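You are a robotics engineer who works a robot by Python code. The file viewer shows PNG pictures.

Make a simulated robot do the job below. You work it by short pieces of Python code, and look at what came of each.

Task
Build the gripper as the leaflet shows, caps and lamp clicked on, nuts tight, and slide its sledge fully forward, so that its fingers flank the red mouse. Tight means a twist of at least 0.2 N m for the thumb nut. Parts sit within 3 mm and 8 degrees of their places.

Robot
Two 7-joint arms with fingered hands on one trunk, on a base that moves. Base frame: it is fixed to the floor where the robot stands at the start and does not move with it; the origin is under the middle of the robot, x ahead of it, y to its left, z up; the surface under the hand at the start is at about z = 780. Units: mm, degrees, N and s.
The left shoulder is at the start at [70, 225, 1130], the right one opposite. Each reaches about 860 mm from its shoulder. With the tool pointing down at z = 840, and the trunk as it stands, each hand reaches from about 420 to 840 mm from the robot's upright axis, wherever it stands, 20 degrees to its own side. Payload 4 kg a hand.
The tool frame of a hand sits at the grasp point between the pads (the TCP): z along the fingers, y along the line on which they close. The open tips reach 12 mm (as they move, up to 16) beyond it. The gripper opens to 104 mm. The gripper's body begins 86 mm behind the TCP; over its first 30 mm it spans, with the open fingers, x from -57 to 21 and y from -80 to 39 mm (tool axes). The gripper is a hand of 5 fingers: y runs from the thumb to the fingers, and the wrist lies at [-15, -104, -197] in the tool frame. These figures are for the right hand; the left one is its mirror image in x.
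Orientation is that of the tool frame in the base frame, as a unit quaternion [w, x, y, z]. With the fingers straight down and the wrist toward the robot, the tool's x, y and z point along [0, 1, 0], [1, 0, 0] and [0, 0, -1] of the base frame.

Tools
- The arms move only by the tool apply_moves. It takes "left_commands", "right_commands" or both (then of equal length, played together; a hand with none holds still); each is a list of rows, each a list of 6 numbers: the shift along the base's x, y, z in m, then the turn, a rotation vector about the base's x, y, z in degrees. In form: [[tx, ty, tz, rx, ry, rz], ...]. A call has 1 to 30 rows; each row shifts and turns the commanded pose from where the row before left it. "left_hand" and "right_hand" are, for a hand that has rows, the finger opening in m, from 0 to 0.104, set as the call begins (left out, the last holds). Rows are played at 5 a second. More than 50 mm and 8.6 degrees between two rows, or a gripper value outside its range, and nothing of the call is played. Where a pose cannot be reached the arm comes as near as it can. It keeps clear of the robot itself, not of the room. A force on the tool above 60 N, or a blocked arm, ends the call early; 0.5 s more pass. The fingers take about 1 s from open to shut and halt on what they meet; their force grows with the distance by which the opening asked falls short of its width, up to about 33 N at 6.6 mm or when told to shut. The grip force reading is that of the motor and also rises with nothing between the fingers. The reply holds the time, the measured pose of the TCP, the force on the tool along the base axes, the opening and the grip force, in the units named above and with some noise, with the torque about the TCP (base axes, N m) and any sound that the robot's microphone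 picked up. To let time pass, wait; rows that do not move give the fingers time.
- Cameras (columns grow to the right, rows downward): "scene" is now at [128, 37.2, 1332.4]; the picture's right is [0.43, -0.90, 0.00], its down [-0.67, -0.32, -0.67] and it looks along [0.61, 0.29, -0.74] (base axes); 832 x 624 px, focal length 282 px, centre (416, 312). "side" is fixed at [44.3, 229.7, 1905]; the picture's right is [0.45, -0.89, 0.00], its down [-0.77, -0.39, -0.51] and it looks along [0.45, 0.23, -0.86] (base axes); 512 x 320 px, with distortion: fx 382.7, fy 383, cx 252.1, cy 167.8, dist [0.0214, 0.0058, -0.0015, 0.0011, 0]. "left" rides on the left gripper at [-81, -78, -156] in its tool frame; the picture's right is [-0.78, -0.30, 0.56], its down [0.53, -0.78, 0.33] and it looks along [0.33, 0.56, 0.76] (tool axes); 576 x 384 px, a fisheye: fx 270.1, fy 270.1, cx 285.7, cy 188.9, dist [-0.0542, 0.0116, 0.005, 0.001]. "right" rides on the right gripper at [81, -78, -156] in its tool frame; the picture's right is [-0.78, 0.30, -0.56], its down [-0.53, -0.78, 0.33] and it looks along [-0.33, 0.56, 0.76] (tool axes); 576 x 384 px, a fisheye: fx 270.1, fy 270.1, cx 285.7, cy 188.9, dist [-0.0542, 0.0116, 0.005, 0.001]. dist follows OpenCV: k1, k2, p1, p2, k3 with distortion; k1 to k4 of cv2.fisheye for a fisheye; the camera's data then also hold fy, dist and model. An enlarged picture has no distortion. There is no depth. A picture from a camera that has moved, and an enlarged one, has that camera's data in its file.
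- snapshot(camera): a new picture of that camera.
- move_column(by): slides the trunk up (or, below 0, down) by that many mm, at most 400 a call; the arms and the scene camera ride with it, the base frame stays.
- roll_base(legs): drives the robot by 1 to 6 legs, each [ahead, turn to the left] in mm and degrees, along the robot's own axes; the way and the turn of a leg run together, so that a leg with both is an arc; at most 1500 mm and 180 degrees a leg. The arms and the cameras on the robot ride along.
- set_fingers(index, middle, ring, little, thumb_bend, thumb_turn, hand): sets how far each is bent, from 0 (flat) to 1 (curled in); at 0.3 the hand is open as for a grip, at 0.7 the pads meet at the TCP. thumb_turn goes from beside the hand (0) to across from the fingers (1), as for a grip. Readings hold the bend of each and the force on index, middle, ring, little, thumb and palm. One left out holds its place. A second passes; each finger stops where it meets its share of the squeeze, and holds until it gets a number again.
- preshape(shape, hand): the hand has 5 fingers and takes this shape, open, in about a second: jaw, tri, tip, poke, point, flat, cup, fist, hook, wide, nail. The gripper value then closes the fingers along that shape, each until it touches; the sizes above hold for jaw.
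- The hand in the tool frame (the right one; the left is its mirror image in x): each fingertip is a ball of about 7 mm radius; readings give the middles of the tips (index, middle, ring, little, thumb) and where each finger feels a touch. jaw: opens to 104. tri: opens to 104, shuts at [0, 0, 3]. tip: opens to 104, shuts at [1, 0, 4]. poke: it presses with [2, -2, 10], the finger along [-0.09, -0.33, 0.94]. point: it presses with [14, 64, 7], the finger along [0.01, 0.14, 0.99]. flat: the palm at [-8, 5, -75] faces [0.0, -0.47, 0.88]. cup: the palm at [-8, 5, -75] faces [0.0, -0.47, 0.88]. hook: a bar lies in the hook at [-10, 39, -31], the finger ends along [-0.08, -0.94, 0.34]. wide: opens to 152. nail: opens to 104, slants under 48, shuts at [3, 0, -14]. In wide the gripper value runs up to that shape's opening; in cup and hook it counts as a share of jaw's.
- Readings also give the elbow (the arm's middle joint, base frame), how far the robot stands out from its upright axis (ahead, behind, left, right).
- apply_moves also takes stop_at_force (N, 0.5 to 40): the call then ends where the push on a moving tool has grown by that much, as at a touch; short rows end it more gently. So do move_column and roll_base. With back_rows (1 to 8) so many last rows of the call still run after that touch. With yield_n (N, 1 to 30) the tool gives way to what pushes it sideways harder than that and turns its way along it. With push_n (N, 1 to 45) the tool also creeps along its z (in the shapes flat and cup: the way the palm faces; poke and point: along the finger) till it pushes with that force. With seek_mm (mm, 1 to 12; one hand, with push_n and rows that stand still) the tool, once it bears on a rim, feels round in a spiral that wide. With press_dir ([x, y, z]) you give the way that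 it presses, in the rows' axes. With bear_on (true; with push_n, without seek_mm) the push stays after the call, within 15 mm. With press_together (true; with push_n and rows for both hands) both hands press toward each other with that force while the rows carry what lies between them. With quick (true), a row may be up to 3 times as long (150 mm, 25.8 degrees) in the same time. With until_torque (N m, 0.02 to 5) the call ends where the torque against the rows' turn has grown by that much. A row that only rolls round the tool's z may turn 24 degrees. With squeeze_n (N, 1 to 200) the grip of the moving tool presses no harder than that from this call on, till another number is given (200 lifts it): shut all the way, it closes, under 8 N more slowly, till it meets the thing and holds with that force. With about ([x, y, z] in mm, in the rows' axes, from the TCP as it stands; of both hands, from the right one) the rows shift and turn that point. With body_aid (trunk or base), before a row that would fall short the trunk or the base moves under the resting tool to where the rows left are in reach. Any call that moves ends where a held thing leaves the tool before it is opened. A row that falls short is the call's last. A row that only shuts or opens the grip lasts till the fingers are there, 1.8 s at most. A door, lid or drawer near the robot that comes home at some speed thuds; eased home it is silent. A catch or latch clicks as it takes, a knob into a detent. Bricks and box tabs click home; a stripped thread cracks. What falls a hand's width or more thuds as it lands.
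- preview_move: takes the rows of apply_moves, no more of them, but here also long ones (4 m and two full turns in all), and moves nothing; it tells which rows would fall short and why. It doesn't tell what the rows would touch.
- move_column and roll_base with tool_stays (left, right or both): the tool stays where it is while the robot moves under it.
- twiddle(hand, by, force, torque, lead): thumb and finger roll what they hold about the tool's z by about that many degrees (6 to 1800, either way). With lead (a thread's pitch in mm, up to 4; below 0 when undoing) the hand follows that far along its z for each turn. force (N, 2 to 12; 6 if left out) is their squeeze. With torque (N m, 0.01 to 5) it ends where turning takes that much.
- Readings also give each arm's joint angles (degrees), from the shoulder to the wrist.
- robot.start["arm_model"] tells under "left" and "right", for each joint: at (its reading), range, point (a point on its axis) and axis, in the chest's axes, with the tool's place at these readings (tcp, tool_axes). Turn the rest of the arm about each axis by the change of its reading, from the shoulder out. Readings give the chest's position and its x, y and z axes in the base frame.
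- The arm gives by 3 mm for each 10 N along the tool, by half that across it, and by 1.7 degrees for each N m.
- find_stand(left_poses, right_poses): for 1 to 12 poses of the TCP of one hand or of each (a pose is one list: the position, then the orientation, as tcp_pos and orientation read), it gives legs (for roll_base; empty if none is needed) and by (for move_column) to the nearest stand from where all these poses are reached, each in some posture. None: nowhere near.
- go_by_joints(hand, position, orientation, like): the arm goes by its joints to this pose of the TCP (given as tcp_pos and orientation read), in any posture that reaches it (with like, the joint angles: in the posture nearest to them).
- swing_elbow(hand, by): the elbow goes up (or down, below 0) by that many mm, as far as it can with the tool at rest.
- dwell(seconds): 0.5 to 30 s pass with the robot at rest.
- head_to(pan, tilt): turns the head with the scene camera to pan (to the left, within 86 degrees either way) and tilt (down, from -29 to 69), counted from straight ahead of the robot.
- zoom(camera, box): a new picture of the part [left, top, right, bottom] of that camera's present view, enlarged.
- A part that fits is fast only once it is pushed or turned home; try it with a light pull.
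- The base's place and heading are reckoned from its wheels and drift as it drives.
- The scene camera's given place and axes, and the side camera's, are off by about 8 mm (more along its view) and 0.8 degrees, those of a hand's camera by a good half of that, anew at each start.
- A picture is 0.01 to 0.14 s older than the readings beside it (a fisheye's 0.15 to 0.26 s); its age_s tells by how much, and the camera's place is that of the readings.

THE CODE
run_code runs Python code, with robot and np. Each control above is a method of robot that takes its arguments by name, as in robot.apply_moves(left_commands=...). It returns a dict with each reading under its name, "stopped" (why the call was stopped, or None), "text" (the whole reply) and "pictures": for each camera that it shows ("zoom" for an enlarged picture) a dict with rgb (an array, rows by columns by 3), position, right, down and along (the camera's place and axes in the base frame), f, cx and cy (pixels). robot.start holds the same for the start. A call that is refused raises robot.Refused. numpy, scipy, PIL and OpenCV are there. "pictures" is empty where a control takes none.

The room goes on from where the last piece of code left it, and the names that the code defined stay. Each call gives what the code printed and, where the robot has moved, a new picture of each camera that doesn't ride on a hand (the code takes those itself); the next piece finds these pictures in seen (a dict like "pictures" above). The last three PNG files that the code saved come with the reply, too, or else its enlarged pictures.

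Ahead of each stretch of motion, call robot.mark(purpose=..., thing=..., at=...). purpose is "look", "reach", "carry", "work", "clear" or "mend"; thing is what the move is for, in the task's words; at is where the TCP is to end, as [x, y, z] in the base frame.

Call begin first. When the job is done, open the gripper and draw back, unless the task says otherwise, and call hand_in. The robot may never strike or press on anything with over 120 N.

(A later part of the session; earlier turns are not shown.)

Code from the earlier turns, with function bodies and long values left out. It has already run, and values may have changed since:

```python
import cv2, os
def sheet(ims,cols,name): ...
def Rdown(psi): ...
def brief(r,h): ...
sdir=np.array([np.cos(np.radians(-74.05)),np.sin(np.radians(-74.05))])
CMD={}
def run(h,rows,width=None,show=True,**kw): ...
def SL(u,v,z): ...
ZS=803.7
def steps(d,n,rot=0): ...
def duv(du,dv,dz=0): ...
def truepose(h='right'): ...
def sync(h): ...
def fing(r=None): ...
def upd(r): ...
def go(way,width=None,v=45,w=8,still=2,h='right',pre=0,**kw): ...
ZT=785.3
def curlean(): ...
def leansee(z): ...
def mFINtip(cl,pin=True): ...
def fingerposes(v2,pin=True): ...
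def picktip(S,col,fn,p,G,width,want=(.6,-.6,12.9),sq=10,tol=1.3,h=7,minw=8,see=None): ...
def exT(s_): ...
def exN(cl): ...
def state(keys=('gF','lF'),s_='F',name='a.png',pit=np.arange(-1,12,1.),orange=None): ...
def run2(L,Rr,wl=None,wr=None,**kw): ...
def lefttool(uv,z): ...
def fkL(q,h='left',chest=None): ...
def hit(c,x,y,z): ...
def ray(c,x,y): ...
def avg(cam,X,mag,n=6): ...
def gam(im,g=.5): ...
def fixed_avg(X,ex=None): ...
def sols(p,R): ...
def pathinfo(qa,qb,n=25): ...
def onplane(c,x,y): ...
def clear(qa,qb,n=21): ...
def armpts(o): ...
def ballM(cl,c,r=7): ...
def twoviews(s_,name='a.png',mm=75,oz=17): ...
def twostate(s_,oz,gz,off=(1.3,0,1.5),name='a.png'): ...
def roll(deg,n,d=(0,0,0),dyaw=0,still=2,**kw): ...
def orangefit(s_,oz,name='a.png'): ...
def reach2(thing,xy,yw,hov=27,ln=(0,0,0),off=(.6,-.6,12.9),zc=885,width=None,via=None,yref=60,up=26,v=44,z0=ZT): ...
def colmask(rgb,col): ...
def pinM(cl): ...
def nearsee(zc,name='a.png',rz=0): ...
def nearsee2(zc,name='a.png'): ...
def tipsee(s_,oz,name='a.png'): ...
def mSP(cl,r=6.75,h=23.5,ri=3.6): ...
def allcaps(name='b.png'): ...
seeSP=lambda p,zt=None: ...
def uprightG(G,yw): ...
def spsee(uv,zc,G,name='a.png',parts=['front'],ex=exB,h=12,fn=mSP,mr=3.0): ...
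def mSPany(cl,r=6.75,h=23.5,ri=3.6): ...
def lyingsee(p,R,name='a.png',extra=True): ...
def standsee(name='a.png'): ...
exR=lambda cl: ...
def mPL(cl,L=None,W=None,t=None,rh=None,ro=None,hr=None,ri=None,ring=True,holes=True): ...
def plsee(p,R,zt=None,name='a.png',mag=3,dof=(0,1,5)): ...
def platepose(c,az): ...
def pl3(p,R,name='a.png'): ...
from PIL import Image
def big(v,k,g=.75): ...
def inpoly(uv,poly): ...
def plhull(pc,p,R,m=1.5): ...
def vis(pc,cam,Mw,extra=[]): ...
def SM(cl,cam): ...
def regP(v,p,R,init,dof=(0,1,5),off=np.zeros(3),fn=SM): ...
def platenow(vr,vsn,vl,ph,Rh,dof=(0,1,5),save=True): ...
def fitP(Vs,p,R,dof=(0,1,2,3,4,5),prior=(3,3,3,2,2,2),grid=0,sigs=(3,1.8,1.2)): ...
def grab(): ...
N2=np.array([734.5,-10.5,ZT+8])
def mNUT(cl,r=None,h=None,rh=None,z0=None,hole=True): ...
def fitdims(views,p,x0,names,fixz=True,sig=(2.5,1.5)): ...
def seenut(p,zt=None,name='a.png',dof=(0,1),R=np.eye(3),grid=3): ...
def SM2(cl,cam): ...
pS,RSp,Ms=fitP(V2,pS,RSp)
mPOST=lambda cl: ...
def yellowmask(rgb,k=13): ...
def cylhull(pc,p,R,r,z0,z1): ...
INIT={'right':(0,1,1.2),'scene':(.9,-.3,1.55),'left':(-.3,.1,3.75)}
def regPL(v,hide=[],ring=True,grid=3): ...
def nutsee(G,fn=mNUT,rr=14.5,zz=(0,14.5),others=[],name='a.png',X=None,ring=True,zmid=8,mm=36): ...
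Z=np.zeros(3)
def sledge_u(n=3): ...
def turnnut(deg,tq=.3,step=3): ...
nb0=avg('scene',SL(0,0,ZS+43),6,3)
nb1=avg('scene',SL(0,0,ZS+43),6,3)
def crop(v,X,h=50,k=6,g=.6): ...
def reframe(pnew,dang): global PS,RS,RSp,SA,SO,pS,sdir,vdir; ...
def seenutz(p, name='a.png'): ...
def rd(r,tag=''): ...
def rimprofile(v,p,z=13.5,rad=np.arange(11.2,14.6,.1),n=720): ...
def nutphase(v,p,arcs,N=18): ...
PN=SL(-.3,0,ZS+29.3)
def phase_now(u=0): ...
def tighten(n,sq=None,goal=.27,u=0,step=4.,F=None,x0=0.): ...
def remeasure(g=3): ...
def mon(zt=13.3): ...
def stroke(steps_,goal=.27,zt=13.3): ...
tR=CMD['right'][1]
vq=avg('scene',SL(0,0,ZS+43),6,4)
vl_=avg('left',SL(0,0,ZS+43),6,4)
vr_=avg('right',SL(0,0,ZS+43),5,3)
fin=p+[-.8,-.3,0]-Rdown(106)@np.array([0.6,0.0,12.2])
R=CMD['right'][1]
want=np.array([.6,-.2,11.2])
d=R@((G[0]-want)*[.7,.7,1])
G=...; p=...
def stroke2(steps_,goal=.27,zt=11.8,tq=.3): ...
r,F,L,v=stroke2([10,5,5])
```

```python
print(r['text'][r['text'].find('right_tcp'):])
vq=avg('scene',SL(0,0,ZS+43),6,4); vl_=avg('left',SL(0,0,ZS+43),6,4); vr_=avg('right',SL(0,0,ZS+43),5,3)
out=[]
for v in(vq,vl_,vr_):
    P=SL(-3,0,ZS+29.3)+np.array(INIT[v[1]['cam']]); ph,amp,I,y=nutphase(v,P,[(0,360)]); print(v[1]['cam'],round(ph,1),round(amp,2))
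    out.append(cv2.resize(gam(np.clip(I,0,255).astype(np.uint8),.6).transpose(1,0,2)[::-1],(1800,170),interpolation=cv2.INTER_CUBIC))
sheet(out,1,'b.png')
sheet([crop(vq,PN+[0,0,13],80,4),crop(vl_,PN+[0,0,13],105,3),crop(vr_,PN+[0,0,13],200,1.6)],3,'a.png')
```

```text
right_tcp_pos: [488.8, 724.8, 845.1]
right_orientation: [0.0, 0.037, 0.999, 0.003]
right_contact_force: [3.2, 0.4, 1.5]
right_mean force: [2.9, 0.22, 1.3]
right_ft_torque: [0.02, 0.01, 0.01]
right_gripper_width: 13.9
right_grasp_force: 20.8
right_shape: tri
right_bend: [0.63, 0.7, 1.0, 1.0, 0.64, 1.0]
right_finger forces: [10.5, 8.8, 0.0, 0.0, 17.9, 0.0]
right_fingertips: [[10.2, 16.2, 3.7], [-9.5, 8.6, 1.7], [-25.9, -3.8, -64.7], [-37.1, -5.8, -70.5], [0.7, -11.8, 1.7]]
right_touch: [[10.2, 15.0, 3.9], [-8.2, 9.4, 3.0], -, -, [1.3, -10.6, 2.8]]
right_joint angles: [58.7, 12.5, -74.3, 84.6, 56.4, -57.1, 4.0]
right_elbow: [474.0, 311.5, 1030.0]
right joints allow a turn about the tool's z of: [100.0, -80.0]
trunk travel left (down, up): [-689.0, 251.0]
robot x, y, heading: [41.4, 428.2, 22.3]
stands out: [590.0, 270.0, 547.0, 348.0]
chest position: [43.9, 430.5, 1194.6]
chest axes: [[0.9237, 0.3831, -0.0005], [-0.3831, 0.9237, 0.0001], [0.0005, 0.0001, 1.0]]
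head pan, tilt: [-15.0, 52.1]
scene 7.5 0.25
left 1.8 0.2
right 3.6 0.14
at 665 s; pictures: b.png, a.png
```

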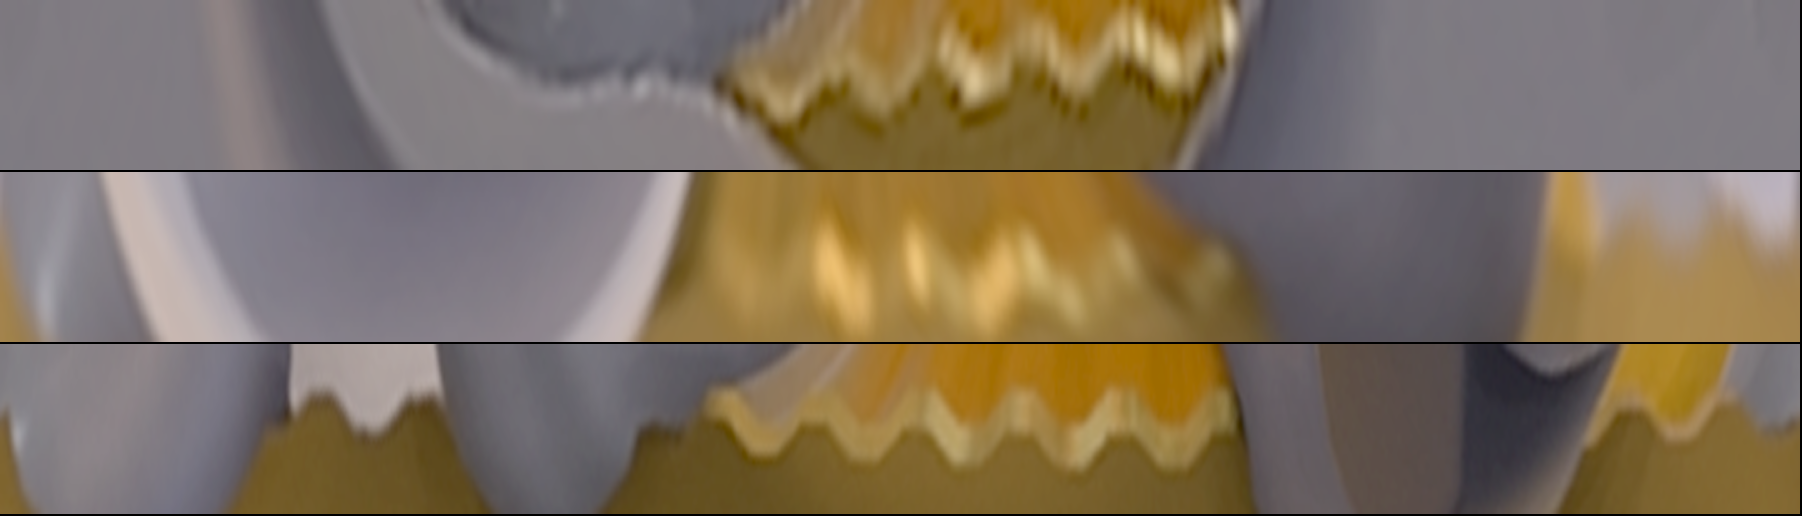

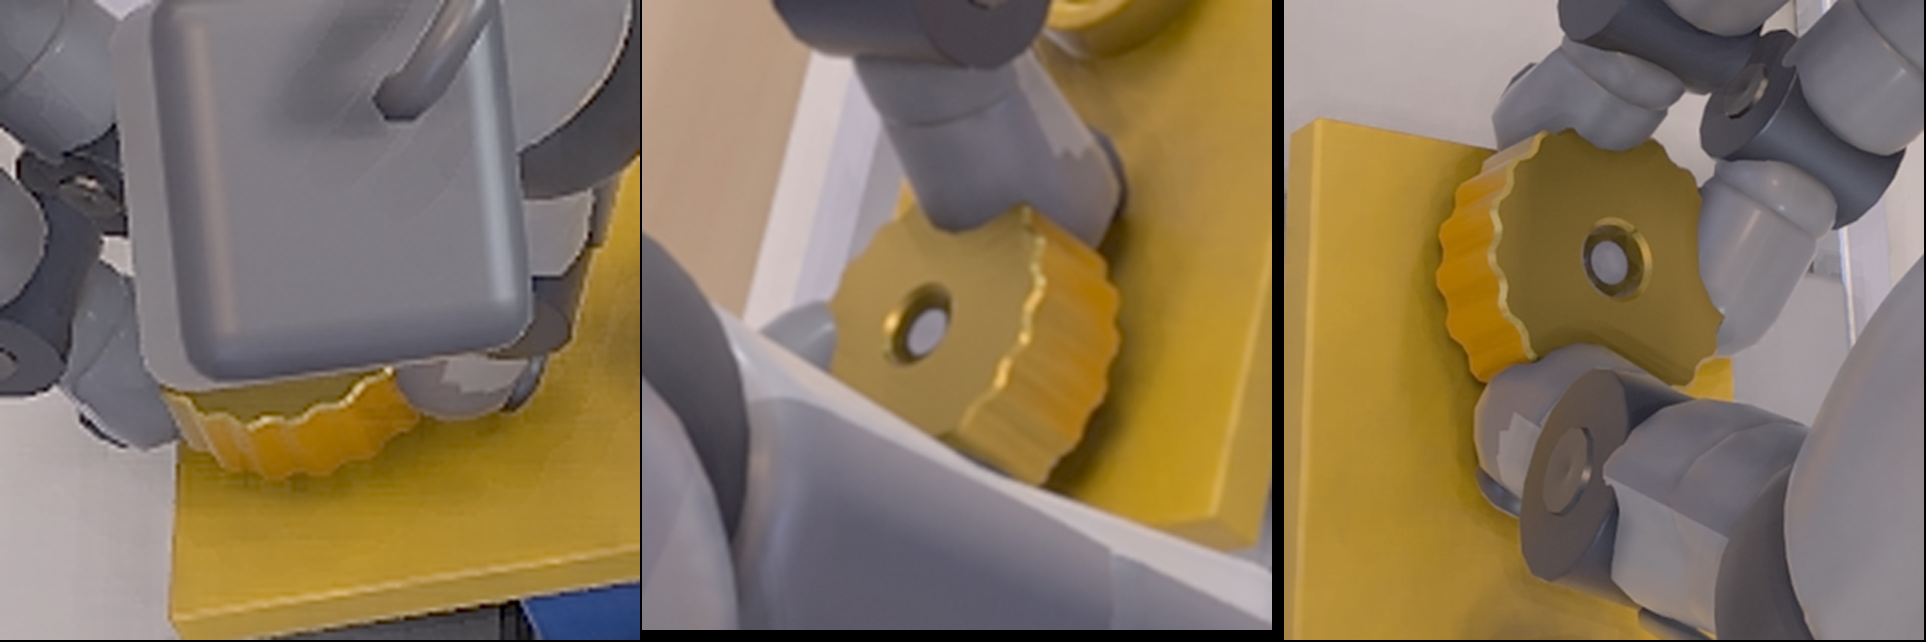

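```python
robot.mark(purpose='mend',thing='thumb nut',at=[float(x) for x in truepose()[0]])
sync('right'); tR=CMD['right'][1]
r=run('right',steps(tR@np.array([1.3,2.0,0])+[0,0,1.5],2)+[[0]*6]*2,width=35,show=False); fing()
p0=CMD['right'][0]
r=go([(p0+[0,0,.5],120,Z)],v=8,w=7,still=2); fing()
p,G=seenutz(SL(-3,0,ZS+30.6)+[-1,1.4,0]); res=remeasure(4)
```

```text
tips [[9.1, 24.9, 3.8], [-8.9, 25.2, 4.0], [-24.5, -7.9, -58.4], [-35.7, -8.0, -66.4], [0.2, -26.3, 3.3]] 
   touch None [0.0, 0.1, 0.0, 0.0, 0.1, 0.1] [0.56, 0.56, 0.97, 0.99, 0.57, 1.0]
rows 8 wall 127
t=667.7 stop=None p=[484.7 728.1 846.5] yaw=120.13 tilt=[0.22 0.06] F=[-0.5, 0.1, 0.6] T=[0.03, -0.02, 0.0] w=34.7 g=0.1 ff=[0.0, 0.1, 0.1, 0.1, 0.1, 0.0]
   q=[61.9, 6.7, -71.6, 68.1, 85.0, -64.8, -47.0] chest z=1194.7
   >> right joints allow a turn about the tool's z of: [140.0, -50.0]
   cmd-meas [ 0.74 -0.92  2.04]
   tips [[9.1, 24.9, 3.8], [-8.9, 25.2, 4.0], [-24.2, -6.6, -54.7], [-37.2, -8.2, -62.4], [0.2, -26.3, 3.3]] 
   touch None [0.0, 0.1, 0.1, 0.1, 0.1, 0.0] [0.56, 0.57, 0.95, 0.96, 0.57, 1.0]
in tool [-0.05 -0.13 13.08]
scene [-3.17 -0.4   0.  ] -0.34
left [-0.88 -0.03  0.  ] -0.17
at 668 s; pictures: scene, side, a.png, b.png
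```

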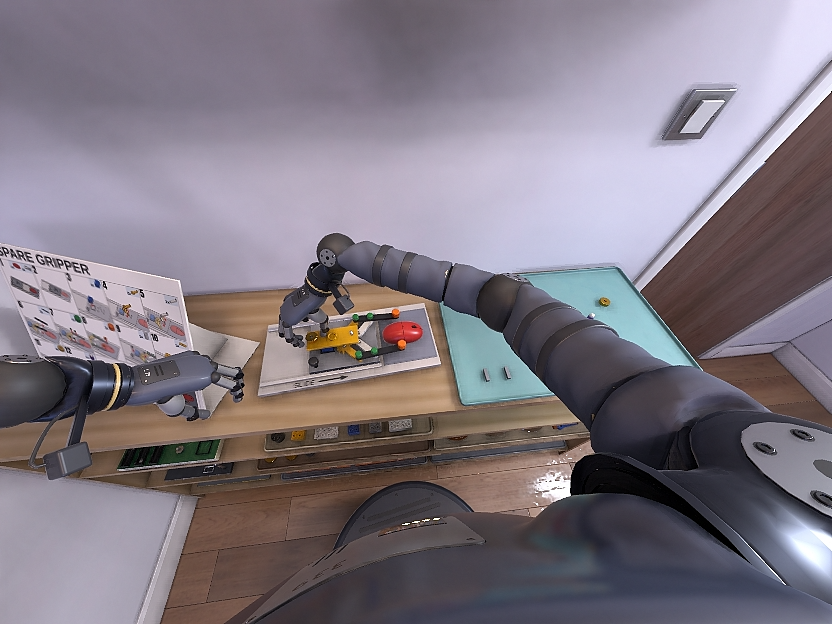

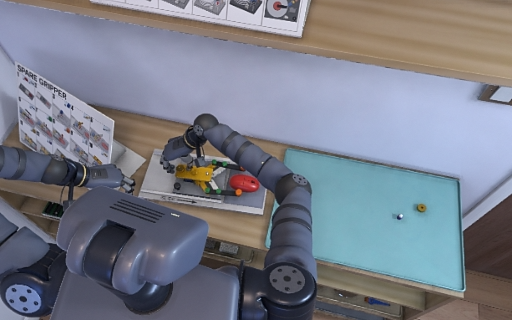

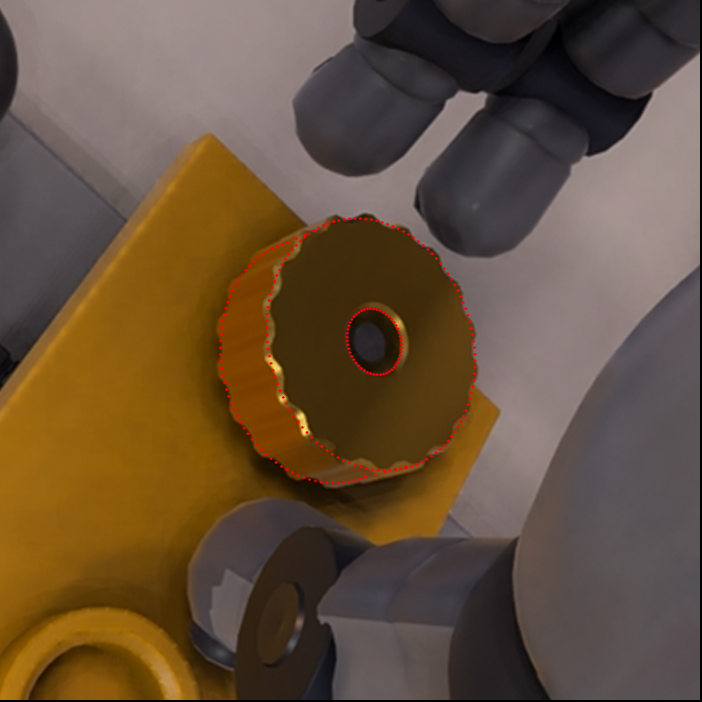

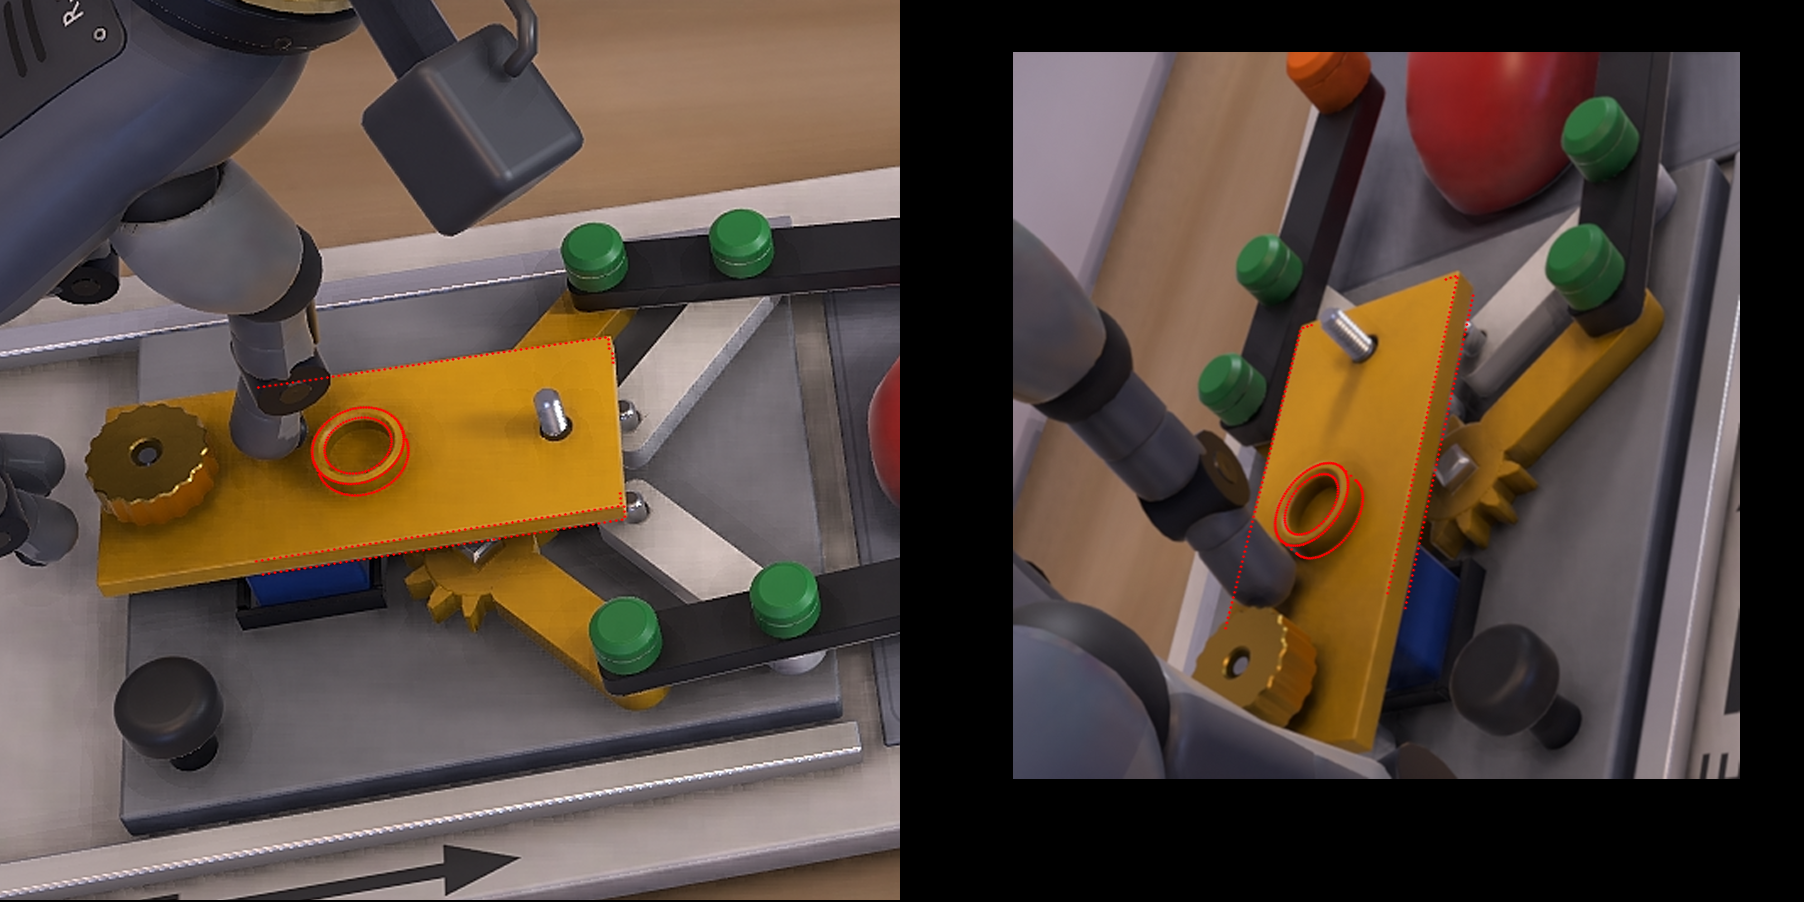

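```python
print('knurl',mon(13)[0])
robot.mark(purpose='work',thing='thumb nut',at=[float(x) for x in truepose()[0]+duv(3,0,0)])
r=run('right',steps([0,0,-.5],1)+[[0]*6]*6,width=0,squeeze_n=18,show=False); F,t=rd(r,'closed')
def Fu(r): return -np.array(r['right_mean force'])[:2]@sdir
r=run('right',steps(duv(4.0,0,0),3)+[[0]*6]*3,show=False); F,t=rd(r,'fwd'); print('push',Fu(r))
for k in range(3):
    if Fu(r)>6.3: break
    r=run('right',steps(duv(1.0,0,0),1)+[[0]*6]*3,show=False); F,t=rd(r,'fwd'); print('push',Fu(r))
ph,g,v=mon(12.7); res=remeasure(2)
```

```text
knurl 3.8 (0.34) in tool [-0.08 -0.11] tcp z 847.4
knurl 3.8116884428229025
closed yaw 120.1 Tz -0.01 Ftool [-0.4 -0.1 -0.1] idx [9.8, 17.0, 5.3] mid [-8.6, 16.7, 3.3] th [0.1, -16.8, 3.1] ff [7.2, 4.6, 11.6] w 19.4  []
fwd yaw 120.1 Tz 0.00 Ftool [-2.1  2.9 -0.1] idx [8.5, 18.2, 3.9] mid [-10.0, 17.8, 3.0] th [-1.2, -16.4, 2.5] ff [11.4, 8.0, 15.7] w 19.1  []
push 3.2590786662279774
fwd yaw 120.1 Tz 0.01 Ftool [-2.2  3.6 -0.2] idx [8.5, 18.2, 3.9] mid [-10.0, 17.8, 3.0] th [-1.2, -16.4, 2.5] ff [11.4, 8.4, 16.0] w 19.1  []
push 3.941422435904633
fwd yaw 120.1 Tz 0.02 Ftool [-2.9  3.4 -0.2] idx [8.5, 18.2, 3.9] mid [-10.0, 17.8, 3.0] th [-1.2, -16.4, 2.5] ff [11.3, 8.7, 16.1] w 19.1  []
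push 3.9758495342007496
fwd yaw 120.1 Tz -0.02 Ftool [-2.9  3.6  0.2] idx [8.5, 18.2, 3.9] mid [-10.0, 17.8, 3.0] th [-1.2, -16.4, 2.5] ff [11.3, 8.6, 16.0] w 19.1  []
push 4.092334573290535
     knurl 4.1 (0.27) in tool [0.22 2.28] tcp z 847.3
scene [-0.25 -0.49  0.  ] -0.26
left [ 2.05 -0.39  0.  ] -0.21
at 674 s; pictures: scene, side, b.png
```

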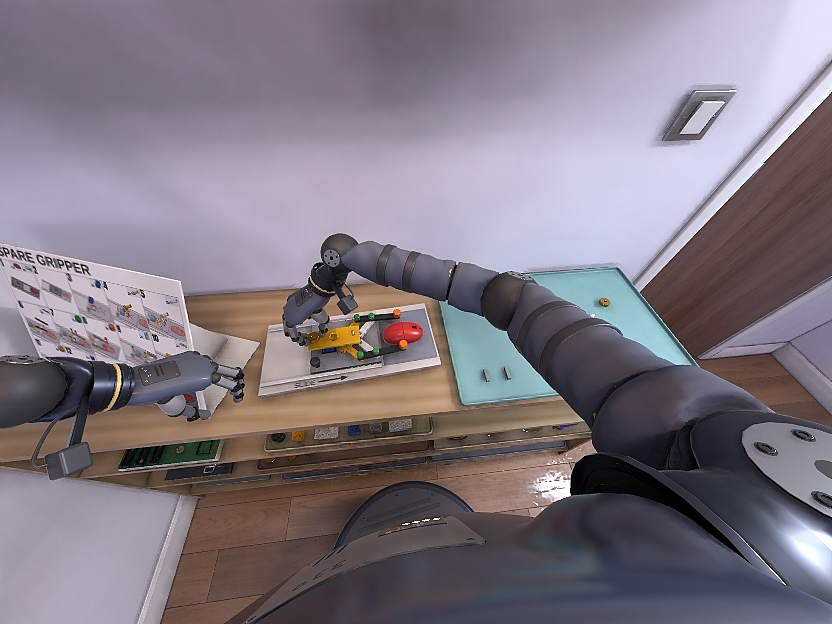

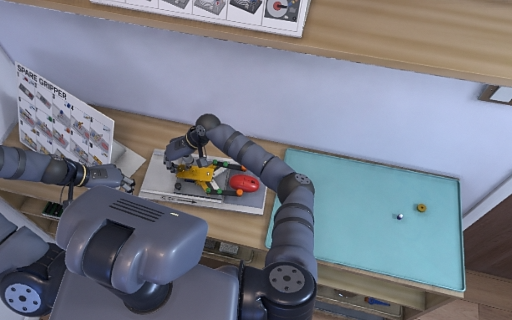

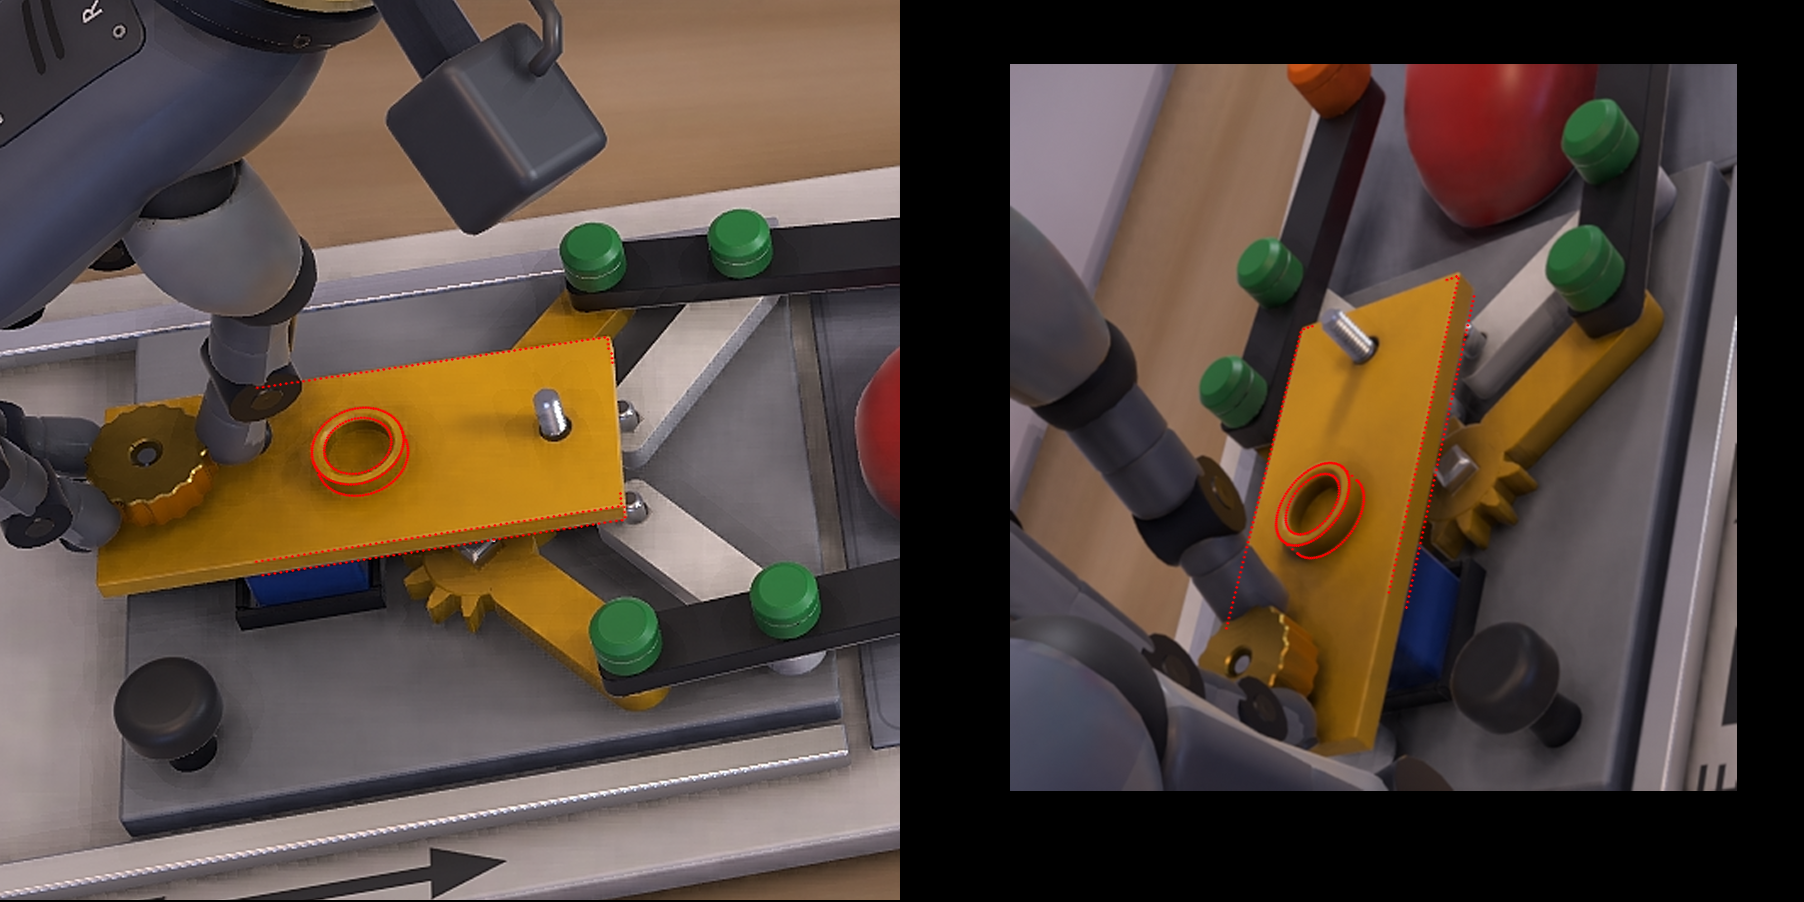

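```python
for k in range(2):
    r=run('right',steps(duv(1.7,.35,0),1)+[[0]*6]*3,show=False); F,t=rd(r,'fwd'); print('push',Fu(r))
    if Fu(r)>6.0: break
def stroke3(steps_,goal=.265,zt=12.7):
    L=[]; v=None
    for k,st in enumerate(steps_):
        n=int(np.ceil(st/5.01)); r=run('right',[[0,0,0,0,0,-st/n]]*n+[[0]*6]*2,show=False); F,t=rd(r,k); ph,g,v=mon(zt); L.append(r['right_ft_torque'][2])
        if r['stopped'] or (len(L)>1 and np.mean(L[-2:])>goal) or L[-1]>goal+.03 or abs(F[0])>6 or F[1]>10.5 or abs(t[4][0])>4.5 or t[0][0]>13 or t[1][0]<-12.5 or abs(g[0])>2.8 or r['right_gripper_width']<16.3: break
    return r,F,L,v
r,F,L,v=stroke3([9,5,5,5,5,5]); Image.fromarray(big(v,1.5)).save('a.png')
```

```text
fwd yaw 120.1 Tz -0.03 Ftool [-3.9  6.1  0.2] idx [8.5, 18.2, 3.9] mid [-9.8, 17.5, 3.1] th [-0.2, -14.7, 3.1] ff [12.1, 10.2, 15.0] w 19.4  []
push 6.793138678571133
0 yaw 111.7 Tz 0.18 Ftool [-0.   5.4  0.1] idx [8.5, 18.2, 3.9] mid [-10.6, 18.1, 4.7] th [-2.1, -14.8, 2.6] ff [12.7, 9.4, 14.9] w 19.1  []
     knurl 3.2 (0.21) in tool [-0.79  2.73] tcp z 848.0
1 yaw 106.9 Tz 0.19 Ftool [ 1.9  5.4 -0.2] idx [8.5, 18.2, 3.9] mid [-8.9, 19.8, 4.1] th [-3.5, -14.6, 1.9] ff [12.9, 10.2, 15.0] w 19.2  []
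     knurl 3.3 (0.22) in tool [-1.23  2.67] tcp z 847.0
2 yaw 101.9 Tz 0.26 Ftool [2.9 5.4 1.3] idx [9.4, 17.4, 3.4] mid [-8.9, 19.8, 4.1] th [-3.0, -15.1, 2.5] ff [14.2, 10.0, 15.8] w 19.1  []
     knurl 3.1 (0.26) in tool [-1.4   2.62] tcp z 847.0
3 yaw 97.0 Tz 0.17 Ftool [ 7.3  6.  -0. ] idx [8.2, 15.3, 2.8] mid [-10.2, 19.1, 3.4] th [6.2, -12.1, 2.6] ff [9.9, 10.7, 13.0] w 19.2  []
     knurl 0.9 (0.09) in tool [-3.75  2.29] tcp z 846.9
at 678 s; pictures: scene, side, a.png
```

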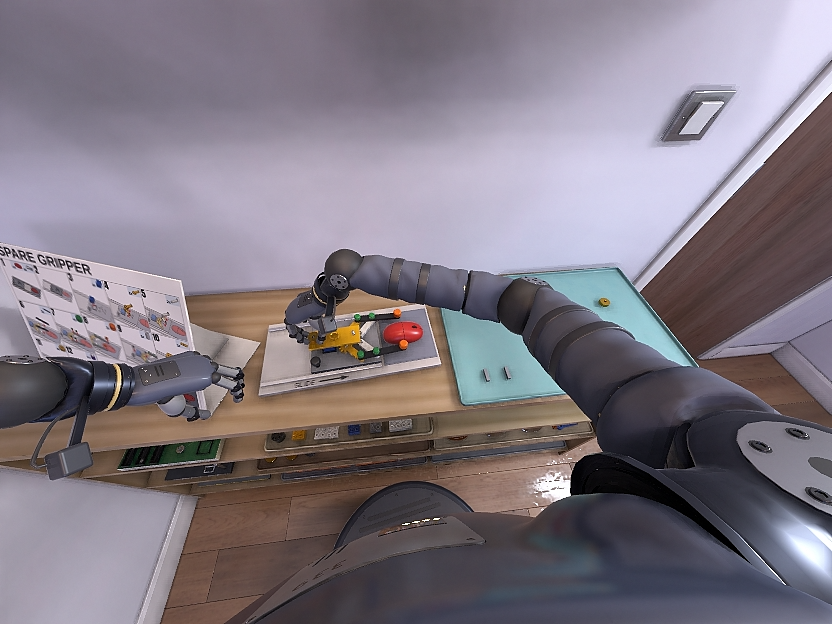

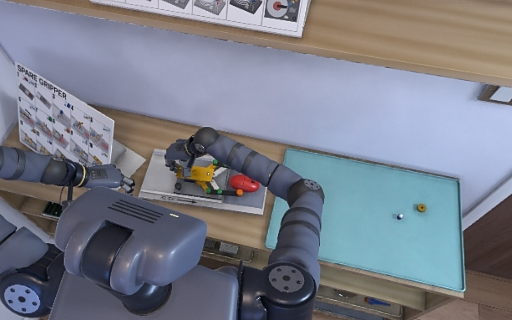

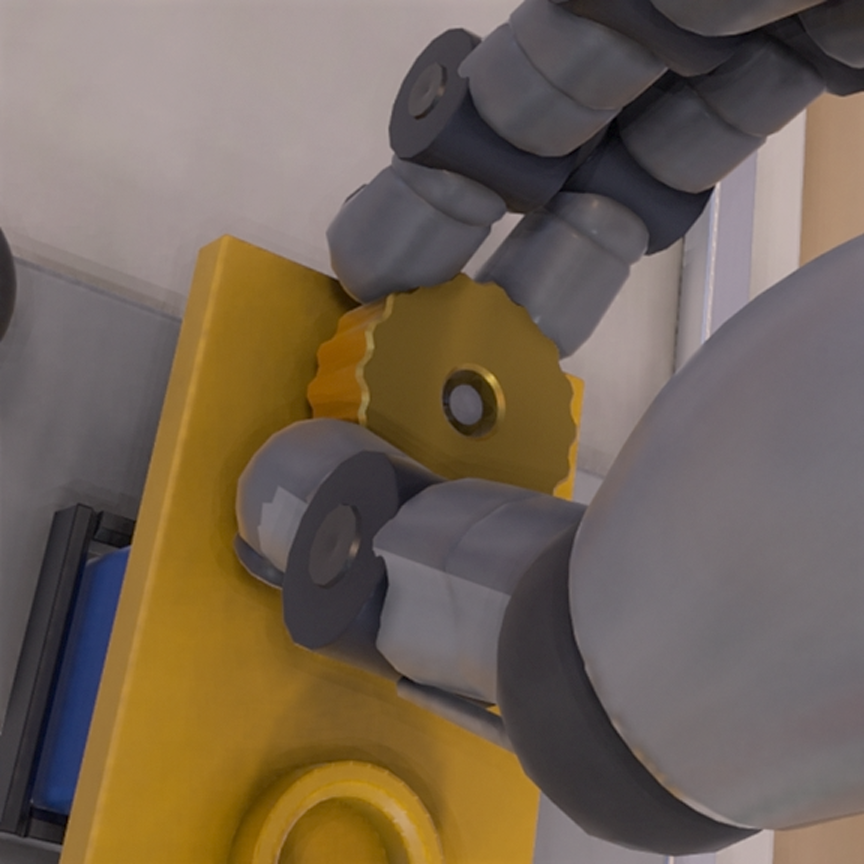

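```python
robot.mark(purpose='clear',thing='thumb nut',at=[float(x) for x in truepose()[0]+[0,0,30]])
r=run('right',steps(duv(-1.5,0,.7),1)+[[0]*6]*3,width=36,show=False); F,t=rd(r,'open'); print(r['right_contact_force'])
sync('right'); print('knurl',mon(13.4)[0])
if r['right_gripper_width']>32 and max(r['right_finger forces'])<1:
    r=reach2('thumb nut',N2[:2]+[-1.5,2],45,hov=30,off=(.6,-.6,13.5),zc=892,up=26,yref=80)
    if r is not None:
        r=upd(robot.preshape(shape='tip',hand='right')); brief(r,'right'); fing(); sync('right')
        res=remeasure(2); p,G=seenut([733,-8,ZT],grid=5)
```

```text
open yaw 96.3 Tz 0.00 Ftool [ 2.   1.3 -0.1] idx [8.2, 26.0, 3.4] mid [-8.8, 24.6, 3.0] th [1.9, -24.8, 3.2] ff [0.0, 0.0, 0.8] w 36.3  []
[0.1, -0.1, 0.9]
     knurl 3.5 (0.28) in tool [1.78 4.98] tcp z 847.6
knurl 3.5152085479859956
rows 23 wall 83
t=684.2 stop=None p=[734.9  -9.6 827.1] yaw=45.23 tilt=[-0.11  0.04] F=[-0.5, -0.3, 0.2] T=[-0.04, 0.0, 0.04] w=37.1 g=0.0 ff=[0.0, 0.1, 0.1, 0.0, 0.1, 0.1]
   q=[42.4, 73.5, -56.9, 41.7, 129.3, -57.0, -75.3] chest z=1193.3
   >> right joints allow a turn about the tool's z of: [30.0, -10.0]
   cmd-meas [-1.05  1.1   1.7 ]
t=685.1 stop=None p=[734.8  -9.4 827.2] yaw=45.23 tilt=[-0.11  0.04] F=[-0.1, -0.1, 0.5] T=[0.0, 0.02, 0.01] w=96.9 g=0.1 ff=[0.0, 0.0, 0.1, 0.0, 0.1, 0.0]
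   q=[42.3, 73.5, -56.9, 41.7, 129.3, -57.0, -75.3] chest z=1193.3
   tips [[0.1, 57.8, 2.3], [-8.8, -4.7, -43.1], [-24.8, -7.0, -56.0], [-35.8, -8.2, -61.6], [0.4, -59.2, 1.7]] 
   touch None [0.0, 0.0, 0.1, 0.0, 0.1, 0.0] [0.31, 0.91, 0.95, 0.96, 0.3, 0.97]
scene [-0.18 -0.4   0.  ] -0.37
left [-0.14  0.22  0.  ] -0.28
nut [731.84  -9.66 785.3 ] in tool [ 1.99  0.37 42.26] normal [0. 0. 1.] score 1.34
at 696 s; pictures: scene, side, b.png, a.png
```

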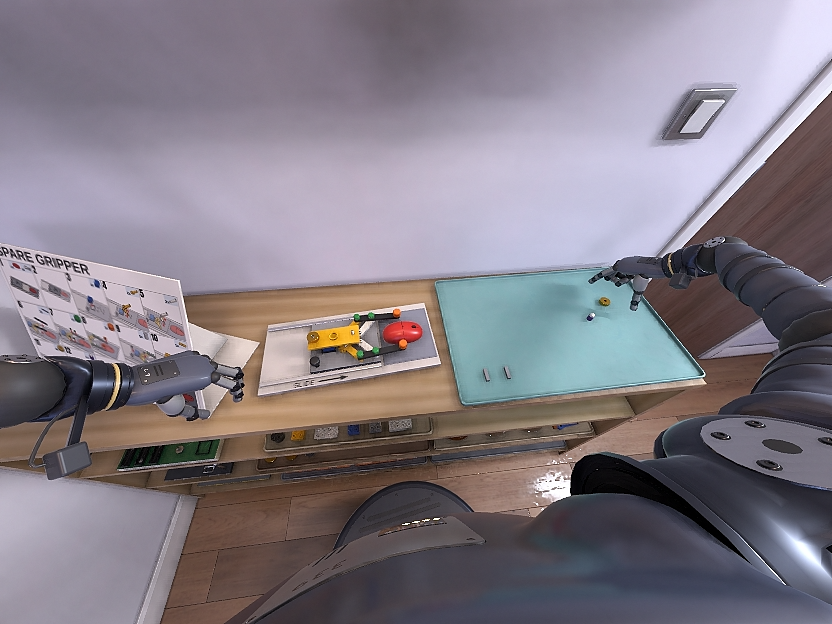

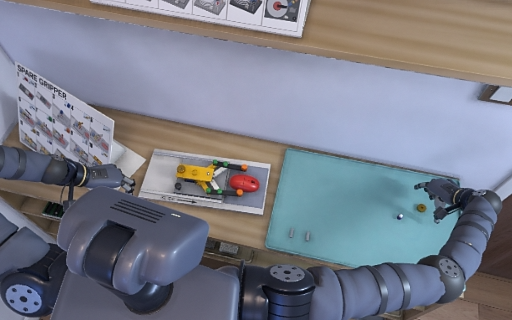

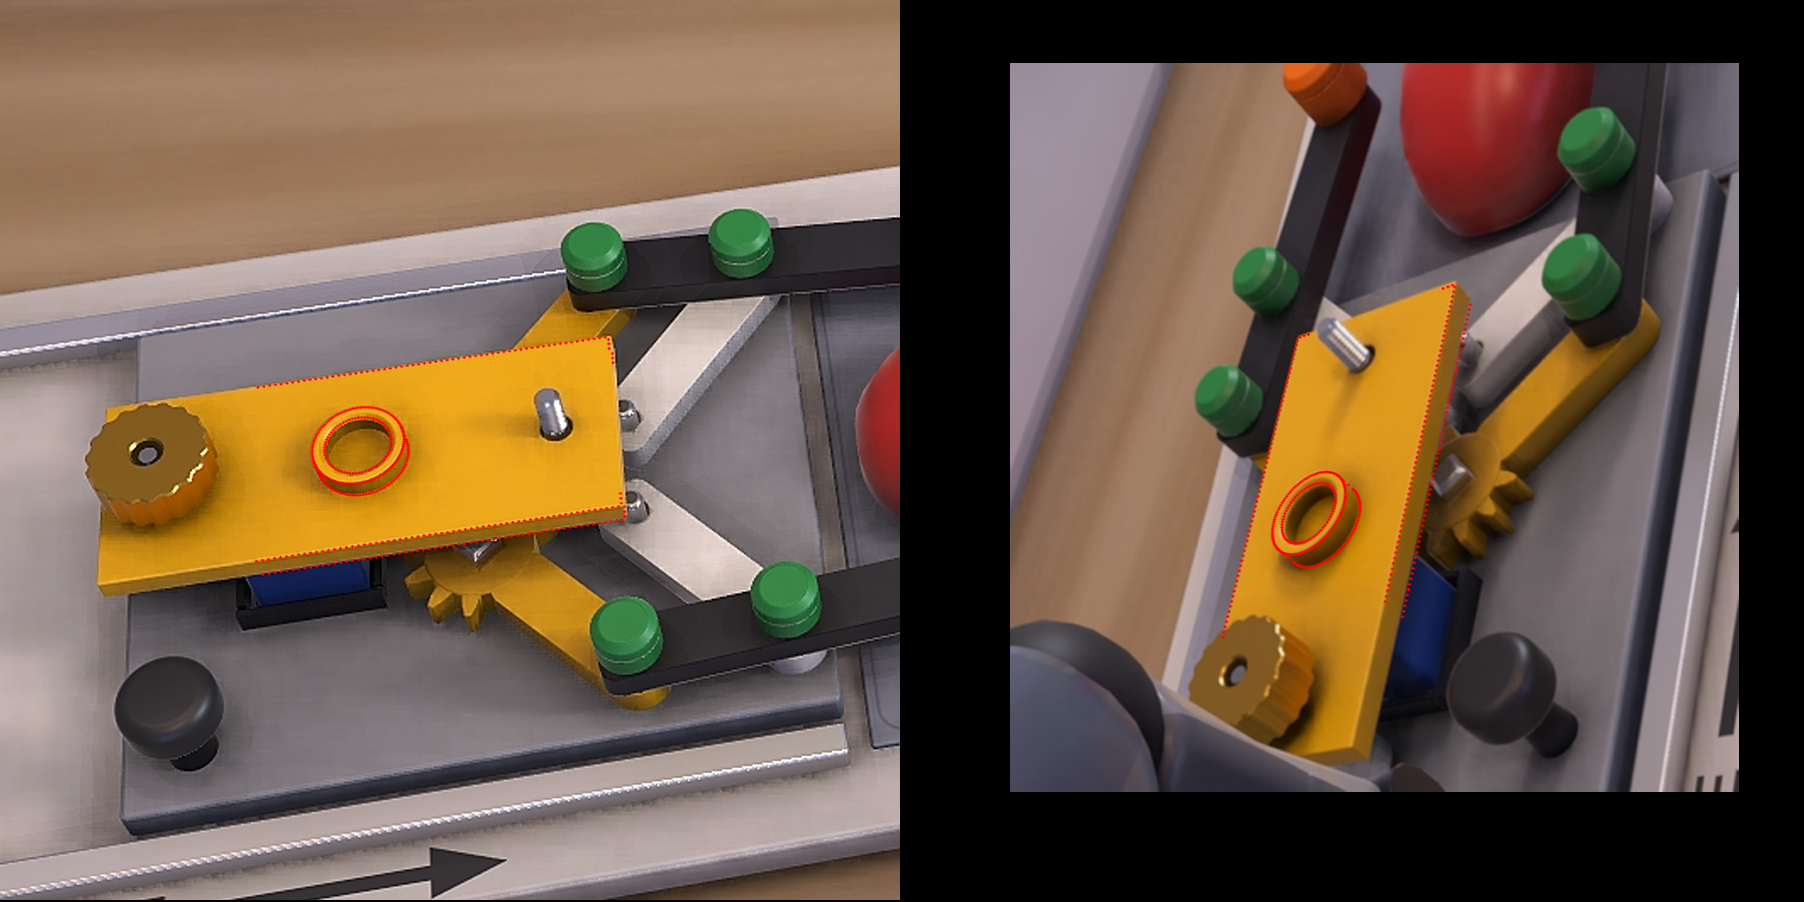

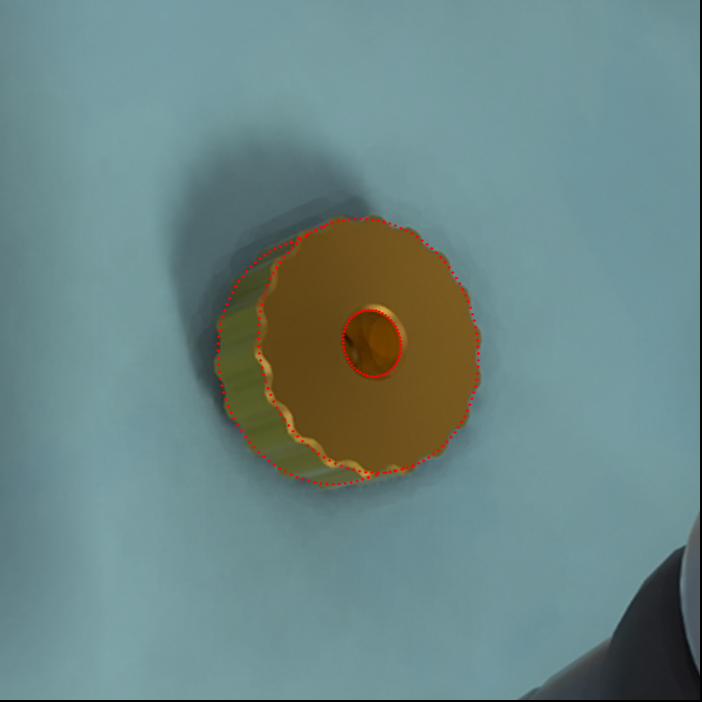

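```python
reframe(res['scene'][0].copy(),-0.33); INIT['left']=tuple(np.array(INIT['left'])+res['left'][0]-pS)
GN=picktip(None,None,None,p,G,40,want=(.6,-.6,13.4),sq=10,tol=1.0,minw=15,see=seenut)
if GN is not None: p,G=seenut(p,name='b.png')
```

```text
shift [ -0.33   1.62 -28.86]
t=699.8 stop=None p=[736.1  -7.2 800.1] yaw=45.23 tilt=[-0.11  0.04] F=[0.6, -0.4, -0.4] T=[0.0, 0.0, -0.04] w=39.6 g=0.0 ff=[0.0, 0.1, 0.1, 0.0, 0.1, 0.1]
   q=[40.7, 69.8, -55.9, 37.3, 130.0, -56.4, -78.5] chest z=1193.3
   >> right joints allow a turn about the tool's z of: [30.0, -10.0]
   cmd-meas [-3.4  -2.55 -1.4 ]
   tips [[0.7, 25.8, 3.4], [-9.2, -4.1, -46.9], [-24.8, -7.0, -56.0], [-37.3, -8.7, -62.1], [0.5, -28.2, 2.8]] 
   touch None [0.0, 0.1, 0.1, 0.0, 0.1, 0.1] [0.55, 0.93, 0.95, 0.96, 0.54, 1.0]
nut [731.93  -8.76 785.3 ] in tool [ 0.14 -2.34 13.92] normal [0. 0. 1.] score 1.31
t=701.2 stop=None p=[735.6  -8.7 798.5] yaw=45.23 tilt=[-0.11  0.04] F=[0.6, 0.2, 0.0] T=[0.01, -0.01, 0.0] w=24.2 g=10.1 ff=[8.1, 0.0, 0.0, 0.0, 8.0, 0.0]
   q=[40.9, 69.6, -55.8, 36.7, 129.9, -56.6, -78.8] chest z=1193.2
   >> right joints allow a turn about the tool's z of: [30.0, -10.0]
   cmd-meas [-3.38 -2.04  0.21]
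   tips [[2.1, 17.2, 4.2], [-9.0, -3.0, -50.2], [-24.5, -6.6, -59.1], [-36.3, -8.2, -65.2], [-0.3, -20.0, 1.6]] 
   touch [[1.4, 13.1, 4.5], None, None, None, [0.9, -14.2, 2.1]] [8.1, 0.0, 0.0, 0.0, 8.0, 0.0] [0.62, 0.95, 0.97, 0.98, 0.6, 1.0]
nut [733.13  -8.48 785.3 ] in tool [ 0.85 -1.4  13.82] normal [0. 0. 1.] score 1.24
at 701 s; pictures: scene, side, a.png, b.png
```

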